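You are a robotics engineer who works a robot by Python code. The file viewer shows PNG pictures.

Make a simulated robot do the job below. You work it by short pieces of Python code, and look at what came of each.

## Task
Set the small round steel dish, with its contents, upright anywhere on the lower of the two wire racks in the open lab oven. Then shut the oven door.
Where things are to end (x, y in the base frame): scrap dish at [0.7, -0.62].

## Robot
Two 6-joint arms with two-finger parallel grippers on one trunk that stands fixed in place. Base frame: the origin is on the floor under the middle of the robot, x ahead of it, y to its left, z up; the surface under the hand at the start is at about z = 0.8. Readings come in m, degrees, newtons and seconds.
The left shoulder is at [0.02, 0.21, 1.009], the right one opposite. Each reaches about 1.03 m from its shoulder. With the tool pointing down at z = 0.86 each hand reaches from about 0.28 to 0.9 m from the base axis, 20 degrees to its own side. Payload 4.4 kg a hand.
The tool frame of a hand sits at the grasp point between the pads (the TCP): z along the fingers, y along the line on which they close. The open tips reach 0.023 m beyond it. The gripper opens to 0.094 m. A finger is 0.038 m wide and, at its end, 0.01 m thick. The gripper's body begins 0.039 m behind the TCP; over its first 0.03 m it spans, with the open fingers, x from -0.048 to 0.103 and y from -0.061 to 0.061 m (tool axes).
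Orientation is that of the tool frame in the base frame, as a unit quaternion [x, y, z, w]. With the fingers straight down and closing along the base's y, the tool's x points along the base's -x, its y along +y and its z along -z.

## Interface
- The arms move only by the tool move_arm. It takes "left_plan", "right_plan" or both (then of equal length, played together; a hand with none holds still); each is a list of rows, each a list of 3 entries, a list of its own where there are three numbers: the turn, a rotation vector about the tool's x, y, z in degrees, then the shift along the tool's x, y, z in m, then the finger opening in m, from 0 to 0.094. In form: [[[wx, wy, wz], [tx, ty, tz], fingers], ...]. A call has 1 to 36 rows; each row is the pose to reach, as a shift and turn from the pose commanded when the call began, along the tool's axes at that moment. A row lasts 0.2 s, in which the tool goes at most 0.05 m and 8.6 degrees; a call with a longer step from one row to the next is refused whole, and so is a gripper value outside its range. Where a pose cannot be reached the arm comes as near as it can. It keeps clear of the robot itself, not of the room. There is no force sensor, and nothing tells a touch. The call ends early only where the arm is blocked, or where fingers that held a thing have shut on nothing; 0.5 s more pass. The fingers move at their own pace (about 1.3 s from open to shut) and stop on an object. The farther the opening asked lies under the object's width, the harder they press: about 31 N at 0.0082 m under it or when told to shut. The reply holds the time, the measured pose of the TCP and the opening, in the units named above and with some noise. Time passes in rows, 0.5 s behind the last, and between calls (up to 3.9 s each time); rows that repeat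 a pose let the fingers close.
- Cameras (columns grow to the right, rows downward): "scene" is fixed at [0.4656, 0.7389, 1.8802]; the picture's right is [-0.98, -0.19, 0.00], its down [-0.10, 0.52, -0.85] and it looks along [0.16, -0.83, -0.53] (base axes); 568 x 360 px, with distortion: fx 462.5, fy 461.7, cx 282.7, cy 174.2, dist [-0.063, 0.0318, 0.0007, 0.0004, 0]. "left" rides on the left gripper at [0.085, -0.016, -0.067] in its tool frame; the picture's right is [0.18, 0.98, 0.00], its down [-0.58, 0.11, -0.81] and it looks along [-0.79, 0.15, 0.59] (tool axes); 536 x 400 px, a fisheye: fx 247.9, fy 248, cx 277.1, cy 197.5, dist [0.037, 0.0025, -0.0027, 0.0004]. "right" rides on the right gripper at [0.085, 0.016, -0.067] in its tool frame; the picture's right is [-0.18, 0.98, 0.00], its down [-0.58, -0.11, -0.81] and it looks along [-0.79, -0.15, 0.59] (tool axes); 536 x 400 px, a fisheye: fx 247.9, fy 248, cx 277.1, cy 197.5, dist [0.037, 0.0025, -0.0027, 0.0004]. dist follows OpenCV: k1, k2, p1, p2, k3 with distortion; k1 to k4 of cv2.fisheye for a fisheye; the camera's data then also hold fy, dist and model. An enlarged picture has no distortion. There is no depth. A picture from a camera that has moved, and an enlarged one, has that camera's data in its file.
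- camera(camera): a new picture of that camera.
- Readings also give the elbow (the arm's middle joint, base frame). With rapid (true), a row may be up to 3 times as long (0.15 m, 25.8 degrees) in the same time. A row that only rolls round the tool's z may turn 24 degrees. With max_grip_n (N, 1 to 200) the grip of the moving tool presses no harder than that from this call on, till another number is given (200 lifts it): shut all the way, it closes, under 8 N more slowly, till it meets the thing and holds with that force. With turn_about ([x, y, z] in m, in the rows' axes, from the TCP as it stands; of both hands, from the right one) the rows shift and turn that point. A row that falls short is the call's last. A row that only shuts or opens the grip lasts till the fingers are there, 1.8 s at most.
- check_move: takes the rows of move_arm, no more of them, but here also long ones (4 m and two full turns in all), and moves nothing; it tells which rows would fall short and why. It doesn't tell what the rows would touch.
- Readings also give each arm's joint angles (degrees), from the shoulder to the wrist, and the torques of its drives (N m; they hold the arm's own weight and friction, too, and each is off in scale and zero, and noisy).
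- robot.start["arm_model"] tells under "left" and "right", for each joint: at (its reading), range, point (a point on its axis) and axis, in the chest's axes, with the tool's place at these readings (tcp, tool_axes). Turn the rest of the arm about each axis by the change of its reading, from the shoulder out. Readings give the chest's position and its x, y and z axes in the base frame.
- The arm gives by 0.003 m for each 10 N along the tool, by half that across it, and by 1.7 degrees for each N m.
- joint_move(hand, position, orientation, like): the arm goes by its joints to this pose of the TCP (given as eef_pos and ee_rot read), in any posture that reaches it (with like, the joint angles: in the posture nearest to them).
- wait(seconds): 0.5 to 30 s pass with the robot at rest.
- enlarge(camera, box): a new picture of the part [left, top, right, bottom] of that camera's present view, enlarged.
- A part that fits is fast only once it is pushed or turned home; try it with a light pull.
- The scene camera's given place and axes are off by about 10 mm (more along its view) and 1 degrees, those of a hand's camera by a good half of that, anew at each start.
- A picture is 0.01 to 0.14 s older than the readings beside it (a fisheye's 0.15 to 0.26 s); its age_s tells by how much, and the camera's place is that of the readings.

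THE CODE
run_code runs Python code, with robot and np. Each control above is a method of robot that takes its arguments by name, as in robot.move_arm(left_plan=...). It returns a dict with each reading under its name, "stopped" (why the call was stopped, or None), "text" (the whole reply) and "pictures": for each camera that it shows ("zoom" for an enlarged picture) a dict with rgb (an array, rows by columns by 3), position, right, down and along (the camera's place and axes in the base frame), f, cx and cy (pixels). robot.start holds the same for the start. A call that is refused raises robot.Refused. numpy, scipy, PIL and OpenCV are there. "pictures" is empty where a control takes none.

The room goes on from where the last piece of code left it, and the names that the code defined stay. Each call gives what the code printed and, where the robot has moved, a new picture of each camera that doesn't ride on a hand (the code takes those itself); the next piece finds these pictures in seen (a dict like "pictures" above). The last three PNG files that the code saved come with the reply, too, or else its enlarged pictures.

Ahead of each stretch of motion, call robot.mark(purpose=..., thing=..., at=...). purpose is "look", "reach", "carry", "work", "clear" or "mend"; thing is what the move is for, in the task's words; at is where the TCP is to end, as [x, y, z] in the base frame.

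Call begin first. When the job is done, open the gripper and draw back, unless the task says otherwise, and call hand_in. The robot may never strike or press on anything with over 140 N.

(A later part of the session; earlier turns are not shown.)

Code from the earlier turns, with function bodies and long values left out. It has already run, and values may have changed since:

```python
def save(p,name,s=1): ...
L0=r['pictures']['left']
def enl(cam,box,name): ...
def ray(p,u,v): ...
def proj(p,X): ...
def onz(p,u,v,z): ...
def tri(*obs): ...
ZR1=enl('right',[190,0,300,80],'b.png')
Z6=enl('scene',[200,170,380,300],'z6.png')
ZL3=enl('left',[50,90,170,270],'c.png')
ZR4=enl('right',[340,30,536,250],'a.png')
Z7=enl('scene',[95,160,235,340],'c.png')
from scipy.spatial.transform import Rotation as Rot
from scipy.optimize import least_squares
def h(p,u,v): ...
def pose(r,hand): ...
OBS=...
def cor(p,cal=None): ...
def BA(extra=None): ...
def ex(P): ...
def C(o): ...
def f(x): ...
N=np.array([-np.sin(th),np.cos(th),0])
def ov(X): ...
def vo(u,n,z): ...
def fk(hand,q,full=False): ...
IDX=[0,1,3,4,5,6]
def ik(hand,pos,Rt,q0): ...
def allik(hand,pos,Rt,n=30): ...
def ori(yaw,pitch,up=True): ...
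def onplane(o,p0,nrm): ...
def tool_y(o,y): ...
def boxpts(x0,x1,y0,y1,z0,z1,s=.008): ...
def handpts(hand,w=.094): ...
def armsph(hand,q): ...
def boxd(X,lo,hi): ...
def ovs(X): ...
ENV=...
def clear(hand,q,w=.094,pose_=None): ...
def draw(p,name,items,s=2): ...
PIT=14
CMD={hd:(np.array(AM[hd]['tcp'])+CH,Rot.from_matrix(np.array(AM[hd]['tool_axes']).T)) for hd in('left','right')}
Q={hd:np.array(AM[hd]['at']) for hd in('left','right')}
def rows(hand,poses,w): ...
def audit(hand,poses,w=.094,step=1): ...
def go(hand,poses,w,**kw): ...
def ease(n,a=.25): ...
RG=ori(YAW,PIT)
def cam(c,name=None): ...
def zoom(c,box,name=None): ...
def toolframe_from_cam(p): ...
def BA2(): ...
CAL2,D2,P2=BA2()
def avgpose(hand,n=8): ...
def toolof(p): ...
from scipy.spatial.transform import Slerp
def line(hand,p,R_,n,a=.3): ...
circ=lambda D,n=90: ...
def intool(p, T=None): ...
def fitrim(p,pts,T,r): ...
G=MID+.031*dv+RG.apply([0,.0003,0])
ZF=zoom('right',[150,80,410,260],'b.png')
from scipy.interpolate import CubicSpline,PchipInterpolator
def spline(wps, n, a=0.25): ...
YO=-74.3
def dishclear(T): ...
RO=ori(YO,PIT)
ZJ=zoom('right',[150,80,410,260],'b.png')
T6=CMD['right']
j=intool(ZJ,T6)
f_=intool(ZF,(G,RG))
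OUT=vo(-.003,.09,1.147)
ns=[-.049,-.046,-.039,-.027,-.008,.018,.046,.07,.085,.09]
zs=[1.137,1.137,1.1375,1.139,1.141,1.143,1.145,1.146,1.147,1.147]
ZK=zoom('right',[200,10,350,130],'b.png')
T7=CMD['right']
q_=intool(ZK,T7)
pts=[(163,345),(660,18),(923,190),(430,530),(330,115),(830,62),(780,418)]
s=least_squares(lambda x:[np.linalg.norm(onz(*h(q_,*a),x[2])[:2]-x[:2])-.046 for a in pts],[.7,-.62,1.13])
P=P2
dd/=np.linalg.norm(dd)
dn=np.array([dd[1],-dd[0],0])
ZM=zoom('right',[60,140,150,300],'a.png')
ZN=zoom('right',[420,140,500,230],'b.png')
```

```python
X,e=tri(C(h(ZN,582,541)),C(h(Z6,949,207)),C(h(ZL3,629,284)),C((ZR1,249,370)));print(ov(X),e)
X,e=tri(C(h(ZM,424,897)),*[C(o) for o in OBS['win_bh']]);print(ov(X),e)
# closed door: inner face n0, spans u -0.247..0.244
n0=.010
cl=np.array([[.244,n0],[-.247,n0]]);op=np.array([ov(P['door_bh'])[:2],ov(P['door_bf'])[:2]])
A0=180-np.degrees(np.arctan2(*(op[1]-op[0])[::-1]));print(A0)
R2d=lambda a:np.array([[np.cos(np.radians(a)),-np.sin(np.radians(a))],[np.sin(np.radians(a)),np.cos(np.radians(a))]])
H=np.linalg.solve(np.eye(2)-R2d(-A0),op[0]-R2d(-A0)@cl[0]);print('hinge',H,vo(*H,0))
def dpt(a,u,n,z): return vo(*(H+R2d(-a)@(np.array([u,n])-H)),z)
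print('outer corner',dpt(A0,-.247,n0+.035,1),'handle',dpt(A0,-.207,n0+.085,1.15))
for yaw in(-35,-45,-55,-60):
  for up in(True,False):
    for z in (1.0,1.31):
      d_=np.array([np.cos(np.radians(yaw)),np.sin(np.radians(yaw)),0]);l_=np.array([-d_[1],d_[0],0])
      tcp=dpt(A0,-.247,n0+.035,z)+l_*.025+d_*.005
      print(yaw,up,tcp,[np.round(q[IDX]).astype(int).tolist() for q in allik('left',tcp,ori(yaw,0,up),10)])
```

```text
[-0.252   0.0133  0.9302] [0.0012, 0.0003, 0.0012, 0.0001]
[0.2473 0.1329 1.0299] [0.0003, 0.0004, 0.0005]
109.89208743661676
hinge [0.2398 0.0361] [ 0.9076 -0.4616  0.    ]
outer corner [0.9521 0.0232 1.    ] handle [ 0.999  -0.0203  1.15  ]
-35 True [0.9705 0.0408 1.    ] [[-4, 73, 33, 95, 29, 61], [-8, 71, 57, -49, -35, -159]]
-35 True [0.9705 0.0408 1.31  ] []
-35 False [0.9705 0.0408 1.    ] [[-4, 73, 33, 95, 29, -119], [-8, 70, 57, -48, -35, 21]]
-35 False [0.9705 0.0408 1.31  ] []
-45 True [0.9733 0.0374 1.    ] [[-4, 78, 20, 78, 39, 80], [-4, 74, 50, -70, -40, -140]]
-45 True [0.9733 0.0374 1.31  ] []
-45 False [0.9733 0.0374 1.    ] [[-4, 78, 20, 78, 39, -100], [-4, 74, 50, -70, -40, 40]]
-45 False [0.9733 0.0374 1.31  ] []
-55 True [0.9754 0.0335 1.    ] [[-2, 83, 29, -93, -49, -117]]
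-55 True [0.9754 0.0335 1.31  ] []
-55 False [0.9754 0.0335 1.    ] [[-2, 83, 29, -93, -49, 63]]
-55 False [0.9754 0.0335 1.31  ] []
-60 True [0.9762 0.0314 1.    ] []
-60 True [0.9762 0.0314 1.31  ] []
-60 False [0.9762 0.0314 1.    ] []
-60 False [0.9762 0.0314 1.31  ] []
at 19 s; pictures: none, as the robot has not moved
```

```python
n0=.013;NO=n0+.035
cl=np.array([[.244,n0],[-.247,n0]]);H=np.linalg.solve(np.eye(2)-R2d(-A0),op[0]-R2d(-A0)@cl[0]);print('hinge',H,vo(*H,0))
ZD_=.99;SS=.024
def yawof(a): return -42+(-80+42)*min(1,max(0,(A0-a)/A0))
def sweep(a,back=0):
    yaw=yawof(a);d_=np.array([np.cos(np.radians(yaw)),np.sin(np.radians(yaw)),0]);l_=np.array([-d_[1],d_[0],0])
    ang=yaw-(-74.3-a)
    if ang>90: p=dpt(a,-.247,NO,ZD_)+l_*.0105+d_*(SS-.023)
    else: p=dpt(a,-.247+SS,NO,ZD_)+l_*.0105-d_*.023
    if ang<0: p=p+N*.021*np.sin(np.radians(-ang))
    return p-d_*back,ori(yaw,0,False)
def doorclear(hand,T,q,a,w):
    out={};S=armsph(hand,q)
    def dl(X): Y=ovs(X);Y[:,:2]=(Y[:,:2]-H)@R2d(a).T+H;return Y
    for k,b in{'door':([-.247,n0,.932],[.244,NO,1.375]),'handle':([-.22,NO,1.05],[-.194,NO+.064,1.256])}.items():
        out[k+'/arm']=(boxd(dl(S[:,:3]),*b)-S[:,3]).min()
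        for n,pp in handpts(hand,w).items(): out[k+'/'+n]=boxd(dl(T[1].apply(pp)+T[0]),*b).min()
    return [(k,round(float(v),3)) for k,v in sorted(out.items(),key=lambda a:a[1])[:3]]
ENV['wall']=([.525,-1,0],[1,2,3])
q=np.array([-4,78,0,20,78,39,-100.]);LQ=[]
for a in[A0+2,A0,100,90,80,70,60,50,40,30,20,10,0]:
    T=sweep(a);q,e=ik('left',*T,q);LQ.append(q);print(round(a),np.round(T[0],3),np.round(q[IDX]).astype(int),round(e,4),doorclear('left',T,q,min(a,A0),0),clear('left',q,0)[:1])
LS=np.concatenate([armsph('left',q) for q in LQ])
def park(T):
    q,e=ik('right',*T,Q['right']);S=armsph('right',q);hp=T[1].apply(np.concatenate(list(handpts('right').values())))[::7]+T[0];S2=np.r_[S,np.c_[hp,np.zeros(len(hp))]]
    dl=(np.linalg.norm(S2[:,None,:3]-LS[None,:,:3],axis=-1)-S2[:,None,3]-LS[None,:,3]).min()
    ds=(np.linalg.norm(ovs(S2[:,:3])[:,:2]-H,axis=1)-S2[:,3]).min()-.487
    return np.round(q[IDX]).astype(int),round(e,4),round(dl,3),round(ds,3),clear('right',q)[:1]
for u,n,z,yaw,pit in[(-.40,.09,1.2,-100,14),(-.42,.08,1.25,-100,14),(-.42,.09,1.28,-90,14),(-.40,.10,1.30,-80,14),(-.42,.10,1.25,-90,35),(-.45,.09,1.22,-105,30)]:
    print(u,n,z,yaw,pit,park((vo(u,n,z),ori(yaw,pit))))
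```

```text
hinge [0.2387 0.0376] [ 0.9062 -0.4605  0.    ]
112 [0.977 0.028 0.99 ] [  -4   79   21   81   35 -103] 0.0 [('door/body', -0.0), ('door/motor', 0.007), ('door/finger', 0.01)] [('wall/body', 0.055)]
110 [0.96 0.03 0.99] [  -4   74   32   89   35 -113] 0.0 [('door/finger', 0.002), ('door/body', 0.01), ('door/motor', 0.011)] [('wall/body', 0.071)]
100 [0.876 0.031 0.99 ] [  -2   62   60  105   42 -137] 0.0 [('door/finger', 0.002), ('door/body', 0.016), ('door/motor', 0.018)] [('wall/body', 0.147)]
90 [0.793 0.016 0.99 ] [  -2   55   79  112   48 -150] 0.0 [('door/finger', 0.001), ('door/body', 0.023), ('door/motor', 0.026)] [('wall/arm', 0.217)]
80 [ 0.714 -0.013  0.99 ] [  -4   51   93  118   53 -160] 0.0 [('door/finger', 0.0), ('door/body', 0.031), ('door/motor', 0.033)] [('wall/arm', 0.284)]
70 [ 0.641 -0.055  0.99 ] [  -7   48  104  123   57 -168] 0.0 [('door/finger', -0.0), ('door/motor', 0.038), ('door/body', 0.038)] [('table/finger', 0.297)]
60 [ 0.58  -0.105  0.99 ] [ -12   48  111  126   59 -172] 0.0047 [('door/finger', -0.0), ('door/body', 0.039), ('door/motor', 0.039)] [('table/finger', 0.272)]
50 [ 0.529 -0.166  0.99 ] [ -19   50  113  129   59 -172] 0.0141 [('door/finger', -0.0), ('handle/motor', 0.04), ('door/motor', 0.041)] [('table/finger', 0.24)]
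40 [ 0.49  -0.236  0.99 ] [ -26   52  112  133   59 -172] 0.0178 [('door/finger', -0.0), ('handle/motor', 0.026), ('handle/body', 0.037)] [('table/finger', 0.206)]
30 [ 0.463 -0.311  0.99 ] [ -34   56  107  137   58 -172] 0.0149 [('door/finger', -0.0), ('handle/motor', 0.016), ('handle/body', 0.032)] [('table/cam', 0.16)]
20 [ 0.45 -0.39  0.99] [ -40   62   99  141   55 -172] 0.0057 [('door/finger', -0.0), ('handle/motor', 0.012), ('handle/body', 0.03)] [('table/cam', 0.102)]
10 [ 0.451 -0.471  0.99 ] [ -45   67   86  141   49 -167] 0.0 [('door/finger', -0.0), ('handle/motor', 0.012), ('handle/body', 0.03)] [('table/cam', 0.075)]
0 [ 0.465 -0.549  0.99 ] [ -49   75   67  132   40 -155] 0.0 [('door/finger', -0.0), ('handle/motor', 0.012), ('handle/body', 0.03)] [('ovR/finger', 0.023)]
-0.4 0.09 1.2 -100 14 (array([  25,   -9,  143, -105,   83,  -41]), np.float64(0.0), np.float64(0.132), np.float64(0.045), [('bend/finger', 0.081)])
-0.42 0.08 1.25 -100 14 (array([  25,  -14,  139, -104,   81,  -50]), np.float64(0.0), np.float64(0.156), np.float64(0.062), [('bend/finger', 0.072)])
-0.42 0.09 1.28 -90 14 (array([  25,  -20,  140, -108,   72,  -56]), np.float64(0.0), np.float64(0.176), np.float64(0.096), [('bend/finger', 0.096)])
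-0.4 0.1 1.3 -80 14 (array([  23,  -23,  139, -111,   64,  -61]), np.float64(0.0), np.float64(0.178), np.float64(0.094), [('ovR/finger', 0.104)])
-0.42 0.1 1.25 -90 35 (array([ 20, -21, 136, -84,  66, -69]), np.float64(0.0), np.float64(0.168), np.float64(0.101), [('bend/finger', 0.096)])
-0.45 0.09 1.22 -105 30 (array([ 25, -17, 138, -87,  74, -55]), np.float64(0.0), np.float64(0.164), np.float64(0.086), [('bend/finger', 0.075)])
at 19 s; pictures: none, as the robot has not moved
```

```python
_y=PchipInterpolator([-5,0,35,55,80,A0,A0+5],[-81,-81,-81,-76,-62,-42,-42])
def yawof(a): return float(_y(a))
q=np.array([-4,78,0,20,78,39,-100.]);LQ=[]
for a in[A0,100,90,80,70,60,50,40,30,20,10,0]:
    T=sweep(a);q,e=ik('left',*T,q);LQ.append(q);print(round(a),np.round(T[0],3),np.round(q[IDX]).astype(int),round(e,4),doorclear('left',T,q,min(a,A0),0),clear('left',q,0)[:2])
LS=np.concatenate([armsph('left',q) for q in LQ])
PK=vo(-.42,.095,1.24);print(park((PK,ori(-94,24))))
path=spline([[*OUT,YO,PIT],[*vo(-.2,.115,1.19),-84,19],[*PK,-94,24]],14)
audit('right',path)
ck=robot.check_move(right_plan=rows('right',path,.094))['text'];print(ck)
```

```text
110 [0.96 0.03 0.99] [  -4   74   32   89   35 -113] 0.0 [('door/finger', 0.002), ('door/body', 0.01), ('door/motor', 0.011)] [('wall/body', 0.071), ('wall/finger', 0.08)]
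100 [0.877 0.031 0.99 ] [  -2   62   59  104   42 -136] 0.0 [('door/finger', 0.002), ('door/body', 0.016), ('door/motor', 0.018)] [('wall/body', 0.147), ('wall/arm', 0.155)]
90 [0.794 0.015 0.99 ] [  -2   56   75  105   50 -143] 0.0 [('door/finger', 0.001), ('door/body', 0.026), ('door/motor', 0.029)] [('wall/arm', 0.205), ('wall/body', 0.222)]
80 [ 0.715 -0.014  0.99 ] [  -4   52   87  104   55 -148] 0.0 [('door/finger', -0.0), ('door/body', 0.037), ('door/motor', 0.037)] [('wall/arm', 0.259), ('wall/body', 0.299)]
70 [ 0.646 -0.054  0.99 ] [  -7   50   96  105   58 -153] 0.0 [('door/finger', -0.0), ('door/body', 0.039), ('door/motor', 0.039)] [('table/finger', 0.297), ('wall/arm', 0.311)]
60 [ 0.587 -0.106  0.99 ] [ -12   50  102  107   60 -157] 0.0 [('door/finger', -0.0), ('handle/motor', 0.039), ('handle/finger', 0.041)] [('table/finger', 0.271), ('table/cam', 0.305)]
50 [ 0.536 -0.167  0.99 ] [ -18   51  106  112   60 -162] 0.0 [('door/finger', -0.0), ('handle/motor', 0.025), ('handle/body', 0.036)] [('table/finger', 0.237), ('table/cam', 0.263)]
40 [ 0.496 -0.237  0.99 ] [ -25   54  106  117   59 -164] 0.0 [('door/finger', -0.0), ('handle/motor', 0.016), ('handle/body', 0.032)] [('table/finger', 0.202), ('table/cam', 0.211)]
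30 [ 0.468 -0.312  0.99 ] [ -33   57  103  125   58 -166] 0.0 [('door/finger', -0.0), ('handle/motor', 0.013), ('handle/body', 0.03)] [('table/cam', 0.156), ('table/finger', 0.176)]
20 [ 0.453 -0.391  0.99 ] [ -40   62   95  130   54 -165] 0.0 [('door/finger', -0.0), ('handle/motor', 0.012), ('handle/body', 0.03)] [('table/cam', 0.1), ('table/brk', 0.129)]
10 [ 0.452 -0.472  0.99 ] [ -45   68   83  133   48 -161] 0.0 [('door/finger', -0.0), ('handle/motor', 0.012), ('handle/body', 0.03)] [('table/cam', 0.075), ('ovbase/finger', 0.087)]
0 [ 0.465 -0.549  0.99 ] [ -49   75   67  130   40 -153] 0.0 [('door/finger', -0.0), ('handle/motor', 0.012), ('handle/body', 0.03)] [('ovR/finger', 0.023), ('ovfloor/finger', 0.023)]
(array([ 23, -18, 140, -97,  71, -57]), np.float64(0.0), np.float64(0.161), np.float64(0.086), [('bend/finger', 0.088)])
0 [-0.009  0.091  1.148] 0.006 0.3 [   5   28  108 -108   80  -47] 0.0 [('up/finger', 0.073), ('low/finger', 0.074)]
1 [-0.026  0.095  1.152] 0.018 1.0 [   5   26  111 -108   80  -46] 0.0 [('up/finger', 0.073), ('low/finger', 0.078)]
2 [-0.054  0.1    1.158] 0.029 1.6 [   5   23  114 -106   81  -46] 0.0 [('up/finger', 0.073), ('low/finger', 0.084)]
3 [-0.093  0.106  1.166] 0.041 2.2 [   5   18  119 -104   82  -45] 0.0 [('up/finger', 0.073), ('ovR/finger', 0.074)]
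4 [-0.133  0.11   1.175] 0.041 2.2 [   6   14  124 -103   82  -44] 0.0 [('ovR/finger', 0.064), ('up/finger', 0.073)]
5 [-0.172  0.113  1.184] 0.040 2.1 [   6    9  128 -101   82  -45] 0.0 [('ovR/finger', 0.067), ('up/finger', 0.073)]
6 [-0.211  0.116  1.193] 0.040 2.1 [  7   5 131 -99  82 -45] 0.0 [('ovR/finger', 0.062), ('up/finger', 0.073)]
7 [-0.25   0.116  1.201] 0.040 2.1 [  8   0 134 -98  81 -46] 0.0 [('ovR/finger', 0.051), ('up/finger', 0.071)]
8 [-0.29   0.114  1.21 ] 0.040 2.0 [ 10  -4 136 -97  80 -48] 0.0 [('ovR/finger', 0.048), ('up/finger', 0.079)]
9 [-0.329  0.11   1.219] 0.041 2.0 [ 13  -9 138 -97  79 -50] 0.0 [('ovR/finger', 0.052), ('ovR/body', 0.094)]
10 [-0.369  0.104  1.228] 0.041 2.0 [ 17 -13 139 -97  76 -53] 0.0 [('ovR/finger', 0.08), ('ovR/body', 0.1)]
11 [-0.397  0.099  1.235] 0.029 1.4 [ 20 -16 140 -97  74 -55] 0.0 [('bend/finger', 0.094), ('ovR/finger', 0.105)]
12 [-0.414  0.096  1.239] 0.018 0.8 [ 22 -18 140 -97  72 -56] 0.0 [('bend/finger', 0.09), ('ovR/finger', 0.121)]
13 [-0.42   0.095  1.24 ] 0.006 0.3 [ 23 -18 140 -97  71 -57] 0.0 [('bend/finger', 0.088), ('ovR/finger', 0.125)]
every row is in reach
at 19 s; pictures: scene
```

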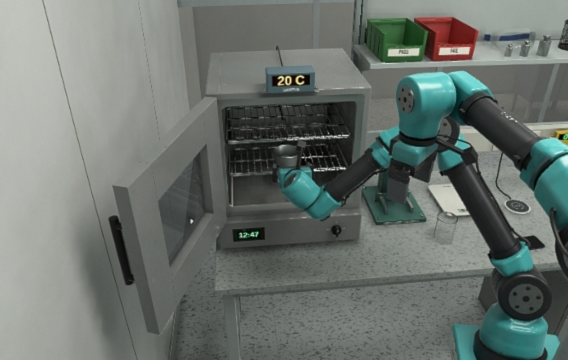

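```python
robot.mark(purpose='clear',thing='small round steel dish',at=PK.tolist())
r8=go('right',path,.094)
Ts=sweep(A0);d_=Ts[1].apply([0,0,1]);l_=np.array([-d_[1],d_[0],0])
PREL=Ts[0]+l_*.012-d_*.04
print(PREL)
p0,RL0=CMD['left'];sl=Slerp([0,1],Rot.concatenate([RL0,Ts[1]]))
c1=p0+(PREL-p0)*.33+[0,.02,0];c2=PREL+[-.2,.01,.08]
ss=ease(21)
pathL=[((1-s)**3*p0+3*s*(1-s)**2*c1+3*s*s*(1-s)*c2+s**3*PREL,sl(min(1,s))) for s in ss]
wl=np.interp(np.arange(21),[0,3,13],[.094,.094,0])
audit('left',pathL,0)
q=Q['left']
for T,w in zip(pathL,wl):
    q,e=ik('left',*T,q);print(doorclear('left',T,q,A0,w)[0],end=' ')
print(robot.check_move(left_plan=rows('left',pathL,wl))['text'])
full=pathL[1::3]+[pathL[-1]]+[sweep(a) for a in np.linspace(A0,0,20)]
print(robot.check_move(left_plan=rows('left',full,0))['text'])
R8=cam('right','a.png')
```

```text
stopped None t 21.9 pos [ 0.2547 -0.5837  1.2379] err [-0.0018 -0.0002 -0.0021] rot err [-0.2807 -0.0566  0.1793] w 0.0939 
 q [ 23.4 -18.6   0.  140.3 -97.5  71.  -56.4] tau [-1.26, -6.49, 0.21, -10.16, -1.04, 0.65, 0.06] []
[0.9381 0.066  0.99  ]
0 [-0.181  0.554  1.384] 0.004 0.5 [-60  19  80 -10  98  29] 0.0 [('ovR/body', 0.467), ('ovtop/body', 0.467)]
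1 [-0.17   0.555  1.377] 0.013 1.6 [-59  19  82 -11  95  28] 0.0 [('ovtop/body', 0.469), ('ovR/body', 0.469)]
2 [-0.152  0.556  1.365] 0.022 2.7 [-58  18  84 -13  90  27] 0.0 [('ovtop/body', 0.471), ('ovR/body', 0.471)]
3 [-0.126  0.558  1.347] 0.031 3.8 [-55  17  88 -14  83  25] 0.0 [('ovtop/body', 0.475), ('meter/body', 0.477)]
4 [-0.093  0.561  1.324] 0.040 4.9 [-52  17  92 -16  75  22] 0.0 [('ovtop/body', 0.481), ('meter/body', 0.481)]
5 [-0.054  0.564  1.296] 0.048 5.7 [-47  16  96 -18  64  19] 0.0 [('ovtop/body', 0.488), ('meter/body', 0.489)]
6 [-0.016  0.567  1.268] 0.048 5.7 [-43  17  99 -20  54  17] 0.0 [('wall/body', 0.486), ('ovtop/body', 0.496)]
7 [0.023 0.57  1.24 ] 0.048 5.7 [-38  18 102 -22  43  14] 0.0 [('wall/body', 0.451), ('wall/motor', 0.464)]
8 [0.061 0.572 1.211] 0.048 5.7 [-34  20 104 -22  32  10] 0.0 [('wall/body', 0.415), ('wall/motor', 0.429)]
9 [0.099 0.573 1.183] 0.048 5.7 [-30  23 104 -21  22   6] 0.0 [('wall/body', 0.379), ('wall/motor', 0.395)]
10 [0.137 0.574 1.155] 0.047 5.7 [-26  26 103 -15  14  -3] 0.0 [('wall/body', 0.343), ('wall/motor', 0.36)]
11 [0.175 0.574 1.128] 0.047 5.7 [-22  30  97   8  10 -30] 0.0 [('wall/body', 0.307), ('wall/finger', 0.323)]
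12 [0.213 0.572 1.102] 0.046 5.7 [-17  35  88  41  12 -66] 0.0 [('wall/body', 0.272), ('wall/finger', 0.286)]
13 [0.251 0.569 1.078] 0.045 5.7 [-11  40  81  66  16 -94] 0.0 [('wall/body', 0.236), ('wall/finger', 0.249)]
14 [0.288 0.565 1.054] 0.044 5.7 [  -7   46   75   82   22 -111] 0.0 [('wall/body', 0.201), ('wall/finger', 0.212)]
15 [0.325 0.559 1.033] 0.043 5.7 [  -4   52   68   90   27 -120] 0.0 [('wall/body', 0.166), ('wall/finger', 0.176)]
16 [0.356 0.552 1.016] 0.036 4.9 [  -3   57   60   93   32 -123] 0.0 [('wall/body', 0.136), ('wall/finger', 0.145)]
17 [0.381 0.545 1.004] 0.028 3.8 [  -2   62   53   95   35 -124] 0.0 [('wall/body', 0.112), ('wall/finger', 0.122)]
18 [0.398 0.54  0.996] 0.020 2.7 [  -1   65   48   95   37 -123] 0.0 [('wall/body', 0.096), ('wall/finger', 0.105)]
19 [0.409 0.537 0.991] 0.012 1.6 [  -1   68   43   95   38 -122] 0.0 [('wall/body', 0.086), ('wall/finger', 0.095)]
20 [0.412 0.536 0.99 ] 0.004 0.5 [  -1   69   42   95   38 -122] 0.0 [('wall/body', 0.082), ('wall/finger', 0.091)]
('door/motor', 0.492) ('door/motor', 0.483) ('door/motor', 0.467) ('door/motor', 0.445) ('door/motor', 0.418) ('door/finger', 0.384) ('door/finger', 0.35) ('door/finger', 0.316) ('door/finger', 0.282) ('door/finger', 0.248) ('door/finger', 0.215) ('door/finger', 0.181) ('door/finger', 0.148) ('door/finger', 0.115) ('door/finger', 0.082) ('door/finger', 0.051) ('door/finger', 0.029) ('door/finger', 0.017) ('door/finger', 0.018) ('door/finger', 0.019) ('door/finger', 0.019) every row is in reach
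every row is in reach
at 22 s; pictures: scene, a.png
```

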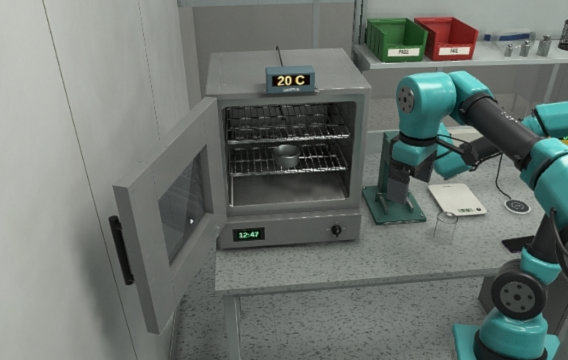

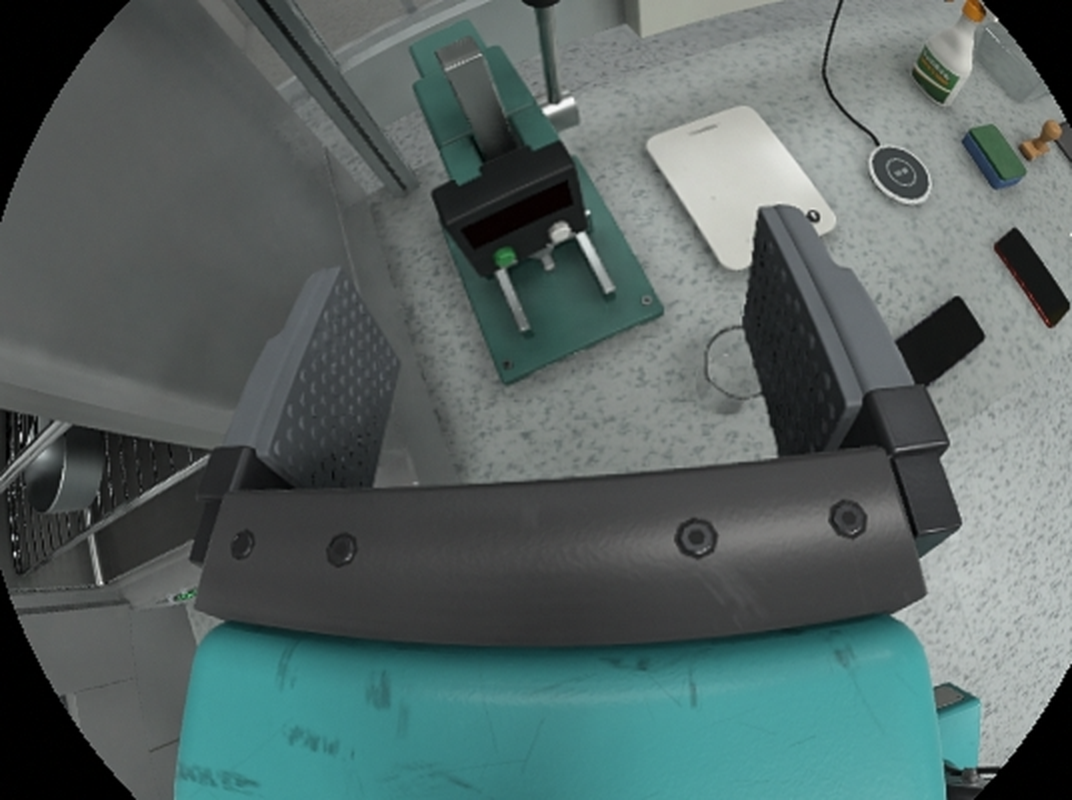

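```python
qPL,e=ik('left',PREL,Ts[1],[-1,69,0,42,95,38,-122])
ss=ease(23)
pathL=[]
q=Q['left'].copy()
for s in ss:
    p=(1-s)**3*p0+3*s*(1-s)**2*c1+3*s*s*(1-s)*c2+s**3*PREL
    qw=Q['left']+(qPL-Q['left'])*s
    def mk(x): qq=qw.copy();qq[[0,1,3]]=x;return qq
    x=least_squares(lambda x:fk('left',mk(x))[0]-p,q[[0,1,3]]).x;q=mk(x);pathL.append((p,fk('left',q)[1]))
pathL[-1]=(PREL,Ts[1])
wl=np.interp(np.arange(23),[0,3,13],[.094,.094,0])
audit('left',pathL,0)
q=Q['left']
for T,w in zip(pathL,wl):
    q,e=ik('left',*T,q);print(doorclear('left',T,q,A0,w)[0],end=' ')
print(robot.check_move(left_plan=rows('left',pathL,wl))['text'])
```

```text
0 [-0.182  0.554  1.385] 0.004 0.8 [-60  19  80  -9  98  29] 0.0 [('ovR/body', 0.467), ('ovtop/body', 0.467)]
1 [-0.173  0.555  1.379] 0.011 2.3 [-59  19  80  -8  97  27] 0.0 [('ovtop/body', 0.469), ('ovR/body', 0.469)]
2 [-0.157  0.556  1.368] 0.018 3.8 [-56  20  80  -5  96  23] 0.0 [('ovtop/body', 0.472), ('ovR/body', 0.472)]
3 [-0.136  0.557  1.354] 0.026 5.2 [-52  20  80  -1  94  17] 0.0 [('meter/arm', 0.474), ('ovtop/body', 0.476)]
4 [-0.108  0.56   1.335] 0.034 6.6 [-47  21  80   3  91  11] 0.0 [('meter/arm', 0.478), ('ovtop/body', 0.483)]
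5 [-0.075  0.562  1.311] 0.041 7.8 [-42  22  80   9  88   2] 0.0 [('wall/arm', 0.475), ('meter/arm', 0.489)]
6 [-0.039  0.565  1.285] 0.044 8.0 [-36  24  79  15  84  -7] 0.0 [('wall/arm', 0.432), ('wall/body', 0.467)]
7 [-0.004  0.568  1.26 ] 0.044 7.9 [-31  26  79  21  81 -15] 0.0 [('wall/arm', 0.393), ('wall/body', 0.43)]
8 [0.031 0.57  1.234] 0.044 7.8 [-26  28  78  27  77 -24] 0.0 [('wall/arm', 0.36), ('wall/body', 0.395)]
9 [0.066 0.572 1.208] 0.044 7.7 [-21  31  78  33  74 -33] 0.0 [('wall/arm', 0.331), ('wall/body', 0.362)]
10 [0.101 0.573 1.182] 0.043 7.7 [-17  33  76  39  70 -42] 0.0 [('wall/arm', 0.306), ('wall/body', 0.33)]
11 [0.136 0.574 1.157] 0.043 7.7 [-13  36  75  45  67 -50] 0.0 [('wall/arm', 0.285), ('wall/body', 0.3)]
12 [0.17  0.574 1.132] 0.043 7.7 [-10  40  73  52  63 -59] 0.0 [('wall/arm', 0.259), ('wall/body', 0.272)]
13 [0.205 0.573 1.108] 0.042 7.8 [ -8  43  71  58  60 -68] 0.0 [('wall/arm', 0.232), ('wall/body', 0.245)]
14 [0.239 0.57  1.085] 0.041 7.8 [ -6  46  68  64  56 -77] 0.0 [('wall/arm', 0.208), ('wall/body', 0.219)]
15 [0.273 0.567 1.063] 0.041 7.9 [ -4  50  65  70  53 -86] 0.0 [('wall/arm', 0.186), ('wall/body', 0.189)]
16 [0.307 0.562 1.043] 0.040 8.0 [ -3  54  61  76  49 -94] 0.0 [('wall/body', 0.161), ('wall/arm', 0.166)]
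17 [0.34  0.556 1.025] 0.037 7.8 [  -2   58   57   82   46 -103] 0.0 [('wall/body', 0.135), ('wall/arm', 0.148)]
18 [0.366 0.549 1.011] 0.030 6.5 [  -1   61   52   86   43 -110] 0.0 [('wall/body', 0.115), ('wall/arm', 0.134)]
19 [0.386 0.544 1.002] 0.023 5.2 [  -1   64   48   90   41 -115] 0.0 [('wall/body', 0.1), ('wall/finger', 0.117)]
20 [0.4   0.54  0.995] 0.016 3.8 [  -1   67   45   93   40 -119] 0.0 [('wall/body', 0.09), ('wall/finger', 0.103)]
21 [0.409 0.537 0.991] 0.010 2.3 [  -1   68   43   94   39 -121] 0.0 [('wall/body', 0.084), ('wall/finger', 0.094)]
22 [0.412 0.536 0.99 ] 0.003 0.8 [  -1   69   42   95   38 -122] 0.0 [('wall/body', 0.082), ('wall/finger', 0.091)]
('door/motor', 0.492) ('door/motor', 0.482) ('door/motor', 0.466) ('door/arm', 0.439) ('door/arm', 0.4) ('door/arm', 0.357) ('door/arm', 0.317) ('door/arm', 0.288) ('door/arm', 0.269) ('door/body', 0.251) ('door/body', 0.224) ('door/body', 0.195) ('door/body', 0.17) ('door/body', 0.148) ('door/finger', 0.13) ('door/finger', 0.096) ('door/finger', 0.065) ('door/finger', 0.039) ('door/finger', 0.025) ('door/finger', 0.016) ('door/finger', 0.018) ('door/finger', 0.019) ('door/finger', 0.019) every row is in reach
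at 22 s; pictures: scene
```

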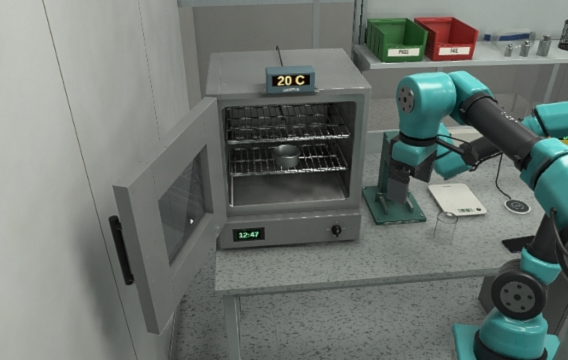

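```python
robot.mark(purpose='reach',thing='oven door',at=Ts[0].tolist())
r9=go('left',pathL,wl)
L9=cam('left','a.png');Z16=zoom('scene',[95,230,215,345],'b.png')
edge=lambda a:np.concatenate([np.linspace(dpt(a,-.247,n,.932),dpt(a,-.247,n,1.375),120) for n in(n0,NO)])
draw(L9,'a.png',[(edge(A0),'red')]);draw(Z16,'b.png',[(edge(A0),'red'),(Ts[1].apply(handpts('left',0)['finger'])+PREL,'yellow')])
```

```text
stopped None t 26.8 pos [0.9381 0.0668 0.9904] err [-0.      0.0008  0.0004] rot err [0.    0.    0.053] w 0.0 
 q [  -0.8   68.8    0.    41.7   94.5   38.5 -121.5] tau [-14.06, -39.99, 0.27, -11.03, 1.29, 0.57, -0.14] []
at 27 s; pictures: scene, a.png, b.png
```

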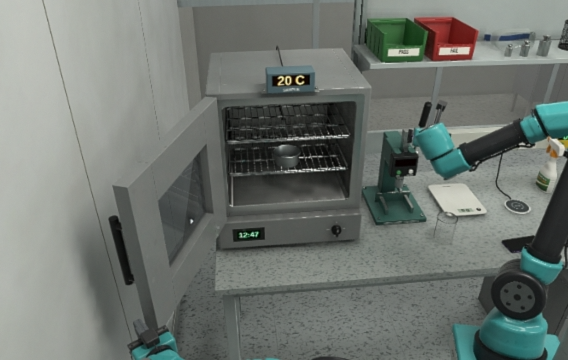

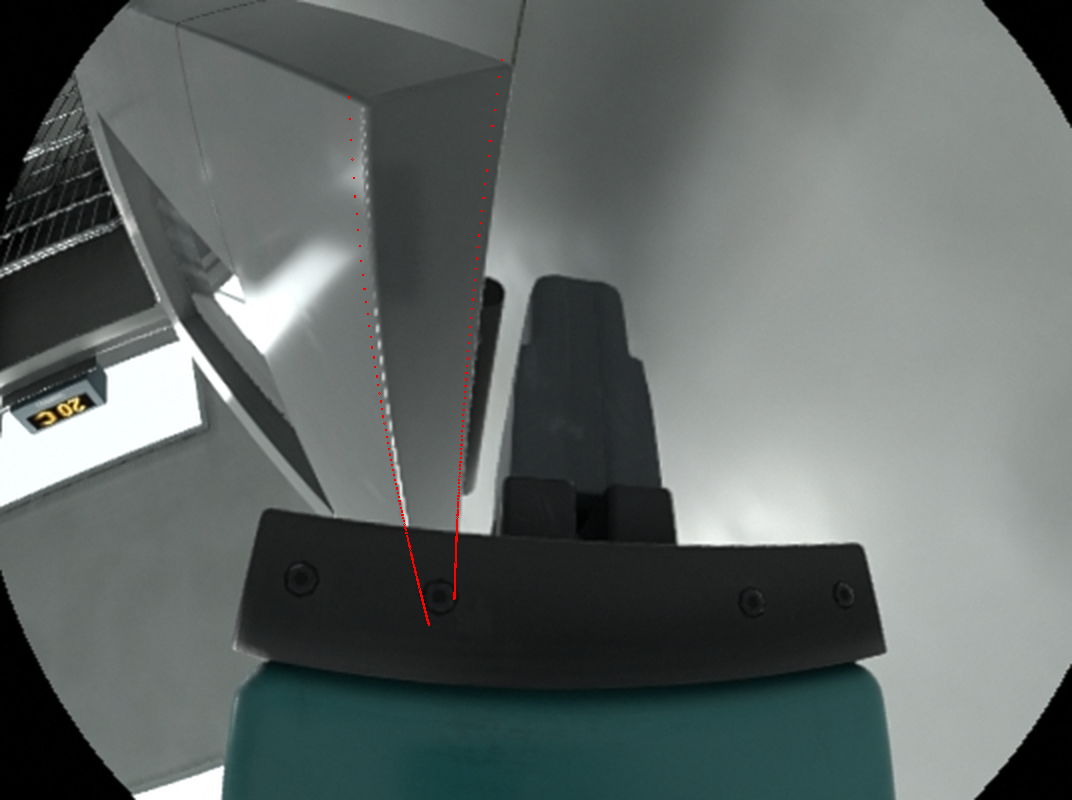

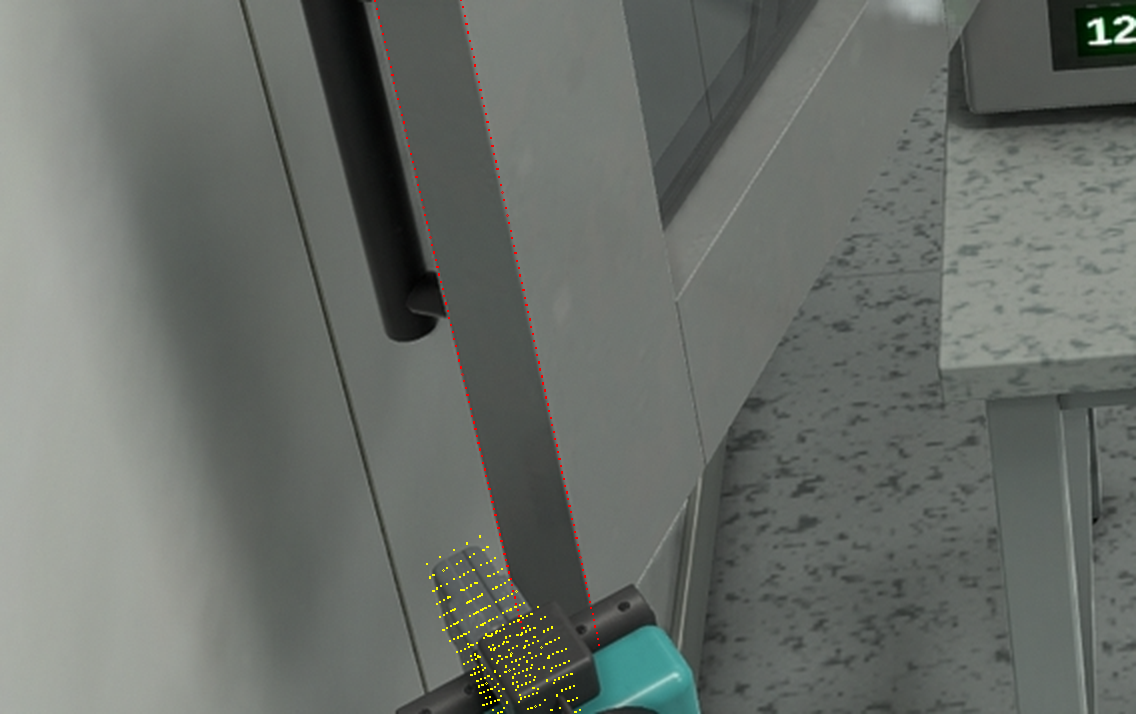

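```python
print(tri(C(h(L9,513,65)),C(h(Z7,499,679))),dpt(A0,-.247,NO,.932))
print(tri(C(h(L9,367,103)),C(h(Z7,549,689))),dpt(A0,-.247,n0,.932))
print(tri(C(h(L9,487,292)),C(h(Z7,427,484))))
hook=[(Ts[0]+l_*a-d_*b,Ts[1]) for a,b in[(.012,.033),(.011,.018),(.008,.005),(.003,0)]]
n=32;t=(np.arange(n)+.5)/n;v=np.minimum(1,np.minimum((t+.03)/.2,(1-t)/.3));angs=A0-(A0-6)*np.cumsum(v)/v.sum()
pathD=hook+[sweep(a) for a in angs]
print(np.round(angs,1))
audit('left',pathD,0,step=3)
print(robot.check_move(left_plan=rows('left',pathD,0))['text'])
```

```text
(array([0.9525, 0.0245, 0.9328]), [0.0011, 0.0011]) [0.9521 0.0232 0.932 ]
(array([0.9181, 0.0265, 0.933 ]), [0.0015, 0.0015]) [0.9172 0.0258 0.932 ]
(array([ 1.0001, -0.0182,  1.0542]), [0.0016, 0.0016])
[108.9 107.3 105.1 102.2  98.6  94.4  90.3  86.1  81.9  77.8  73.6  69.4
  65.3  61.1  56.9  52.7  48.6  44.4  40.2  36.1  31.9  27.7  23.6  19.9
  16.6  13.8  11.4   9.5   8.    6.9   6.2   6. ]
0 [0.416 0.53  0.99 ] 0.007 0.0 [  -1   70   40   93   38 -120] 0.0 [('wall/body', 0.079), ('wall/finger', 0.088)]
3 [0.426 0.497 0.99 ] 0.007 0.0 [  -4   74   31   88   36 -112] 0.0 [('wall/body', 0.069), ('wall/finger', 0.078)]
6 [0.385 0.509 0.99 ] 0.019 0.7 [  -3   67   48  100   38 -128] 0.0 [('wall/body', 0.108), ('wall/finger', 0.119)]
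9 [0.297 0.524 0.99 ] 0.035 3.4 [  -2   58   69  105   47 -140] 0.0 [('wall/arm', 0.183), ('wall/body', 0.189)]
12 [0.191 0.521 0.99 ] 0.035 3.2 [  -3   52   85  104   54 -147] 0.0 [('wall/arm', 0.248), ('wall/body', 0.284)]
15 [0.094 0.497 0.99 ] 0.033 2.6 [  -7   50   97  105   58 -153] 0.0 [('table/finger', 0.296), ('wall/arm', 0.314)]
18 [0.006 0.453 0.99 ] 0.033 1.9 [ -14   50  104  108   60 -159] 0.0 [('table/finger', 0.261), ('table/cam', 0.293)]
21 [-0.071  0.39   0.99 ] 0.033 1.3 [ -22   52  106  115   60 -163] 0.0 [('table/finger', 0.217), ('table/cam', 0.235)]
24 [-0.135  0.312  0.99 ] 0.034 0.0 [ -32   57  104  123   58 -166] 0.0 [('table/cam', 0.166), ('table/finger', 0.18)]
27 [-0.179  0.226  0.99 ] 0.030 0.0 [ -40   62   95  130   54 -165] 0.0 [('table/cam', 0.1), ('table/brk', 0.128)]
30 [-0.199  0.161  0.99 ] 0.019 0.0 [ -44   67   85  133   49 -162] 0.0 [('table/cam', 0.075), ('knob/finger', 0.096)]
33 [-0.205  0.125  0.99 ] 0.009 0.0 [ -46   70   78  133   46 -159] 0.0 [('ovbase/finger', 0.066), ('table/cam', 0.075)]
35 [-0.206  0.118  0.99 ] 0.002 0.0 [ -47   71   77  132   45 -158] 0.0 [('ovbase/finger', 0.061), ('ovfloor/finger', 0.069)]
every row is in reach
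at 27 s; pictures: scene
```

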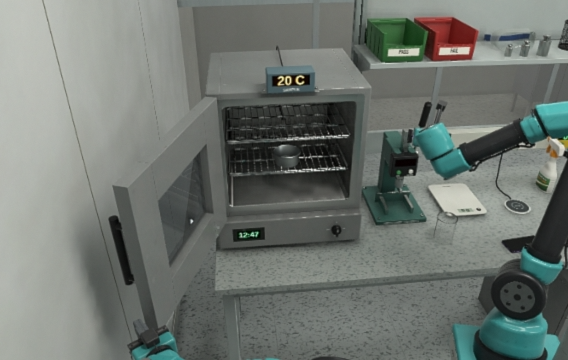

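```python
v=np.minimum(1,np.minimum((t+.03)/.18,(1-t)/.22));angs=A0-(A0-15)*np.cumsum(v)/v.sum()
pathD=hook+[sweep(a) for a in angs]
robot.mark(purpose='work',thing='oven door',at=sweep(0)[0].tolist())
r10=go('left',pathD,0)
L10=cam('left','a.png');R10=cam('right','b.png');Z17=zoom('scene',[190,70,440,290],'c.png')
for p,nm in((L10,'a.png'),(R10,'b.png'),(Z17,'c.png')): draw(p,nm,[(edge(15),'red')])
```

```text
stopped None t 34.4 pos [ 0.4501 -0.4307  0.9895] err [-0.0011  0.0007 -0.0005] rot err [-0.0526 -0.0616  0.237 ] w 0.0 
 q [ -42.4   64.7    0.    90.3  132.6   51.6 -164. ] tau [-8.84, -32.7, 0.22, -8.61, 1.21, 1.02, -0.08] []
at 34 s; pictures: scene, a.png, b.png, c.png
```

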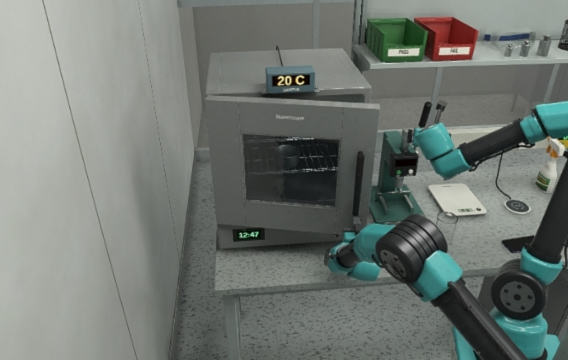

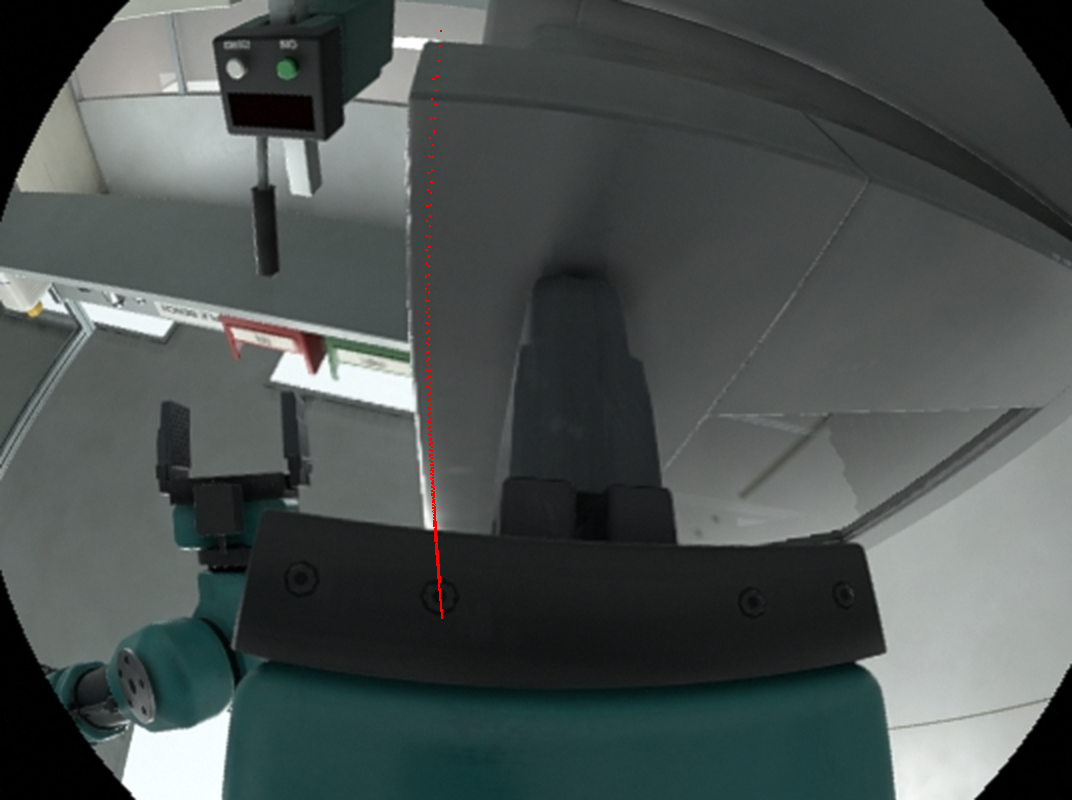

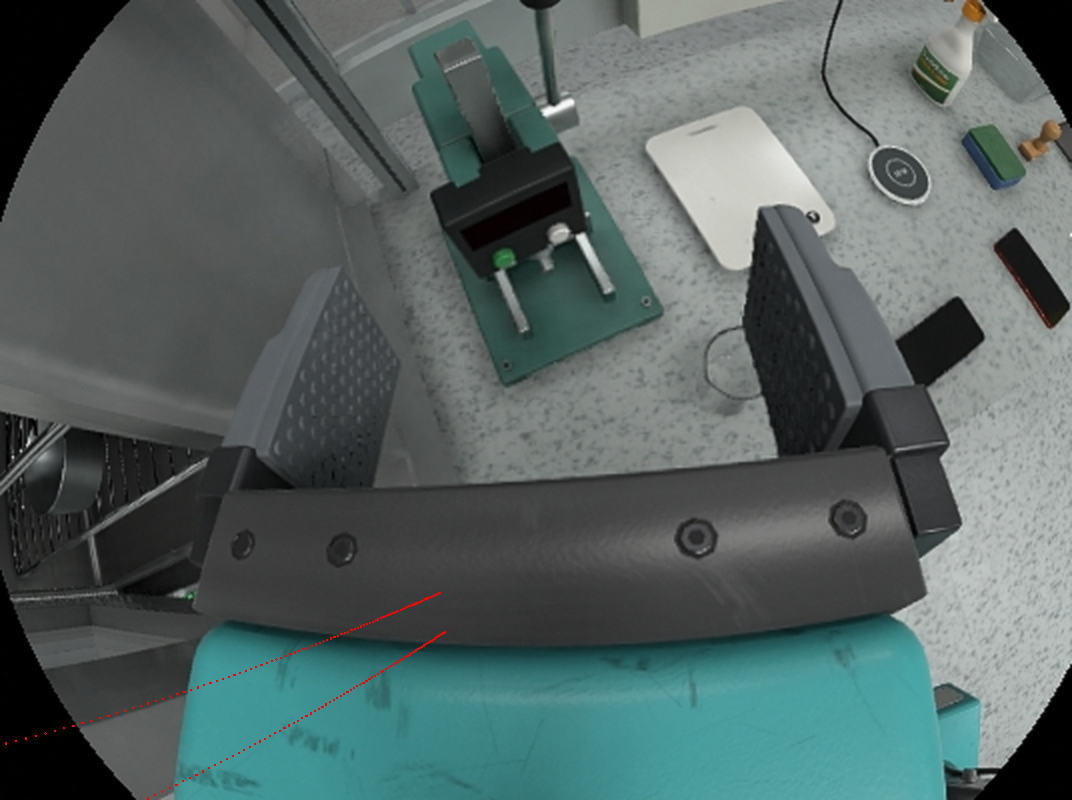

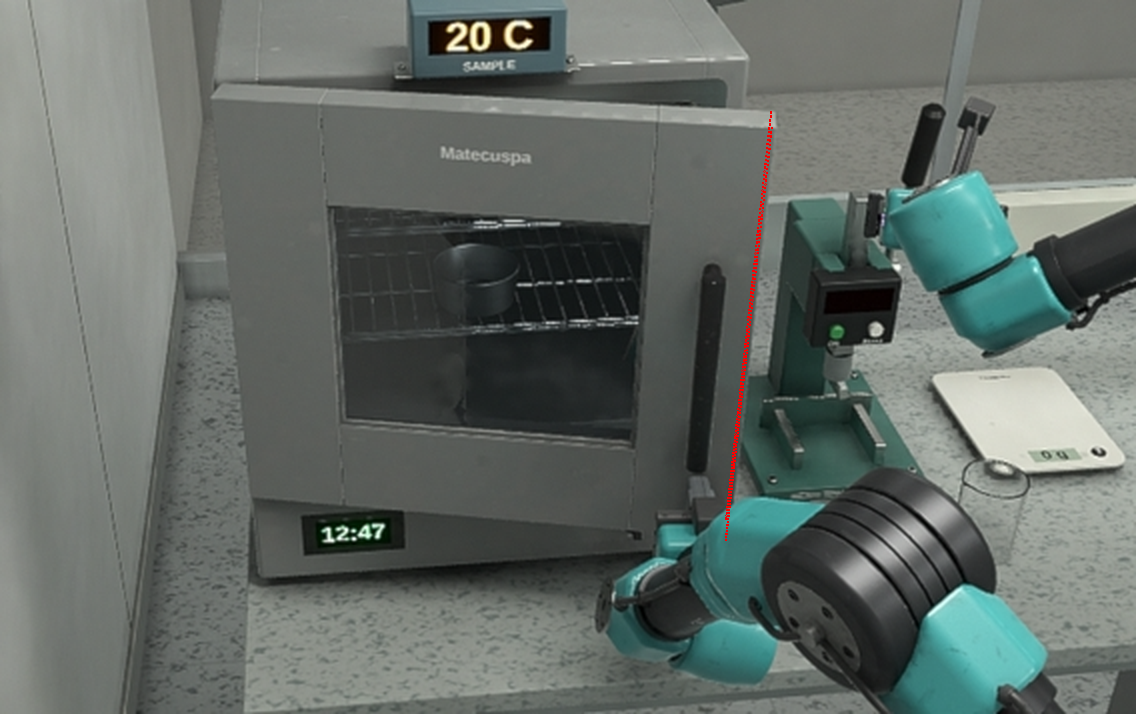

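```python
angs=[14.3,12.8,10.7,8.4,6.2,4.3,2.8,1.7,.9,.35,0,-.15]
r11=go('left',[sweep(a) for a in angs],0)
print(ov(r11['left_eef_pos']),ov(CMD['left'][0]))
L11=cam('left','a.png');R11=cam('right','b.png');Z18=zoom('scene',[195,65,385,135],'c.png')
```

```text
stopped None t 36.9 pos [ 0.4633 -0.5415  0.9891] err [-0.002   0.0083 -0.0009] rot err [0.0526 0.0616 0.237 ] w 0.0 
 q [ -48.3   74.4    0.    68.4  130.9   41.1 -154.2] tau [-9.15, -34.99, 0.74, -16.1, 2.88, -0.02, -0.13] []
[-0.2096  0.0794  0.9891] [-0.2099  0.0709  0.99  ]
at 37 s; pictures: scene, a.png, b.png, c.png
```

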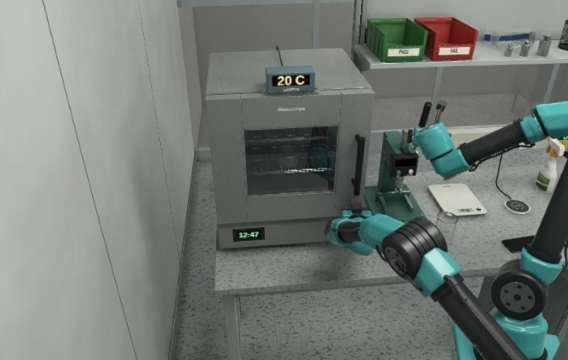

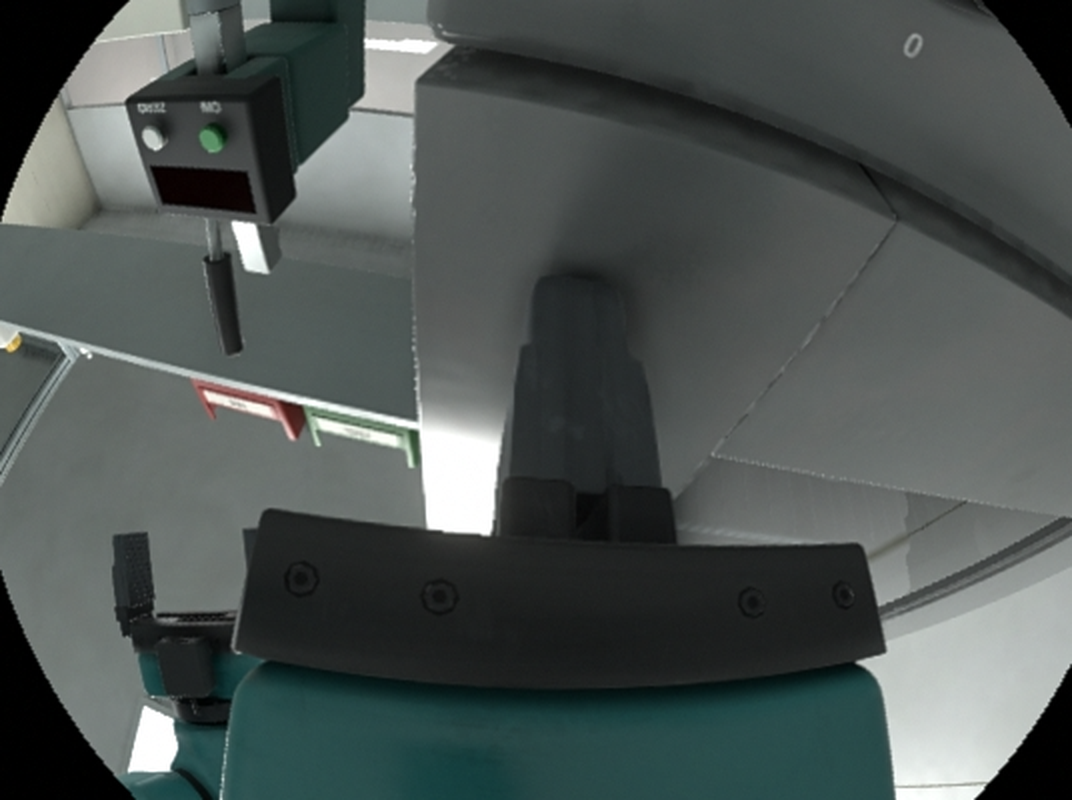

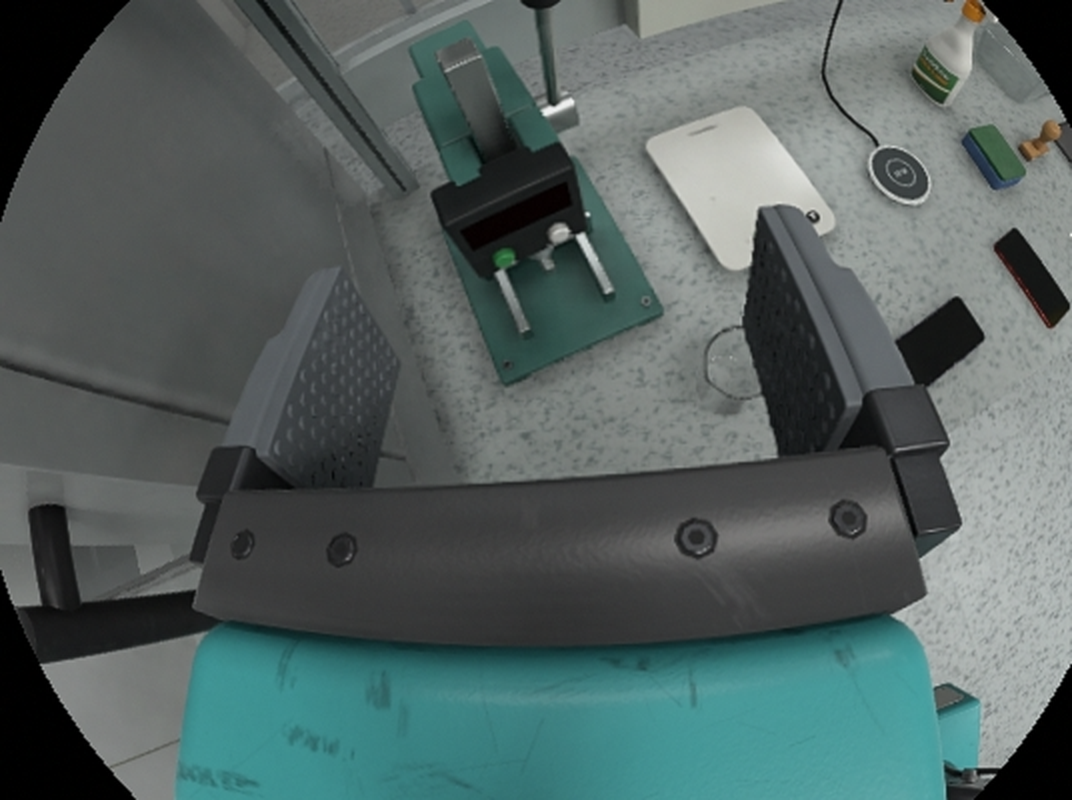

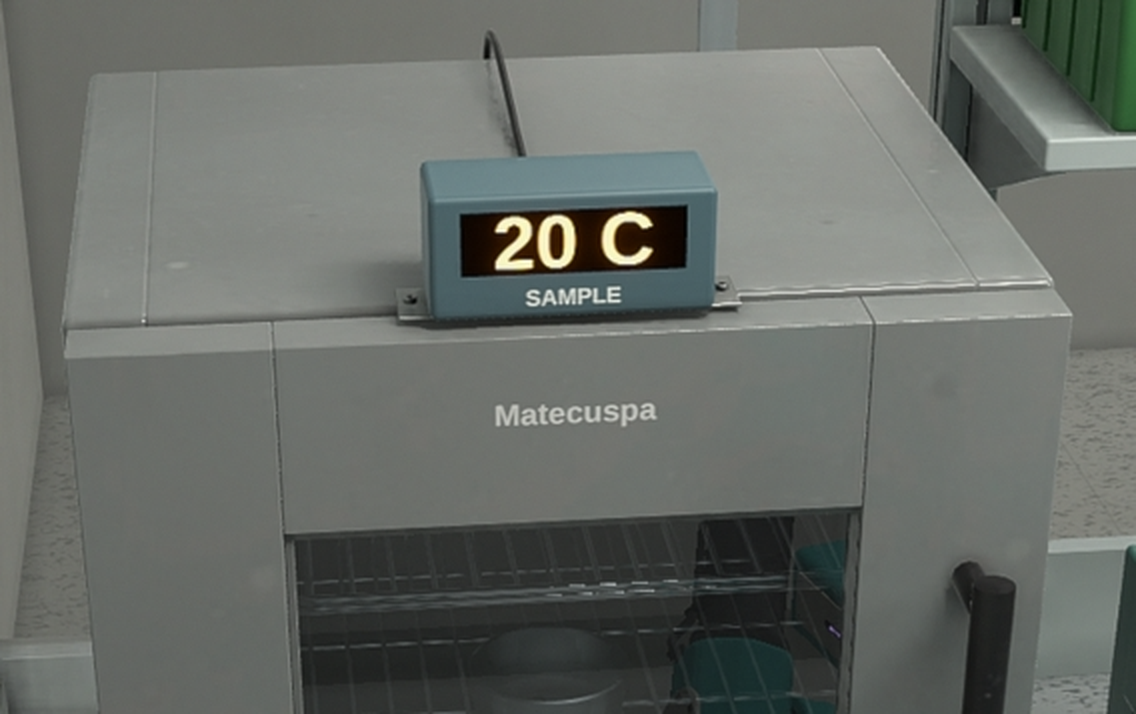

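```python
for a,b,z in[((66,359),(1071,316),1.374),((66,331),(1052,289),1.374),((92,74),(878,46),1.377),((145,321),(977,283),1.377)]:
    A,B=ov(onz(*C(h(Z18,*a)),z)),ov(onz(*C(h(Z18,*b)),z));print(A,B,np.degrees(np.arctan2(B[1]-A[1],A[0]-B[0])))
ZP=zoom('right',[50,170,115,260],'a.png')
```

```text
[0.2432 0.0546 1.374 ] [-0.2493  0.0535  1.374 ] -0.13389737652754477
[0.2447 0.0182 1.374 ] [-0.2497  0.0162  1.374 ] -0.23946516997870454
[ 0.246  -0.4055  1.377 ] [-0.2507 -0.4094  1.377 ] -0.4508244273607103
[0.206  0.0169 1.377 ] [-0.212   0.0114  1.377 ] -0.7567837386045759
at 37 s; pictures: a.png
```

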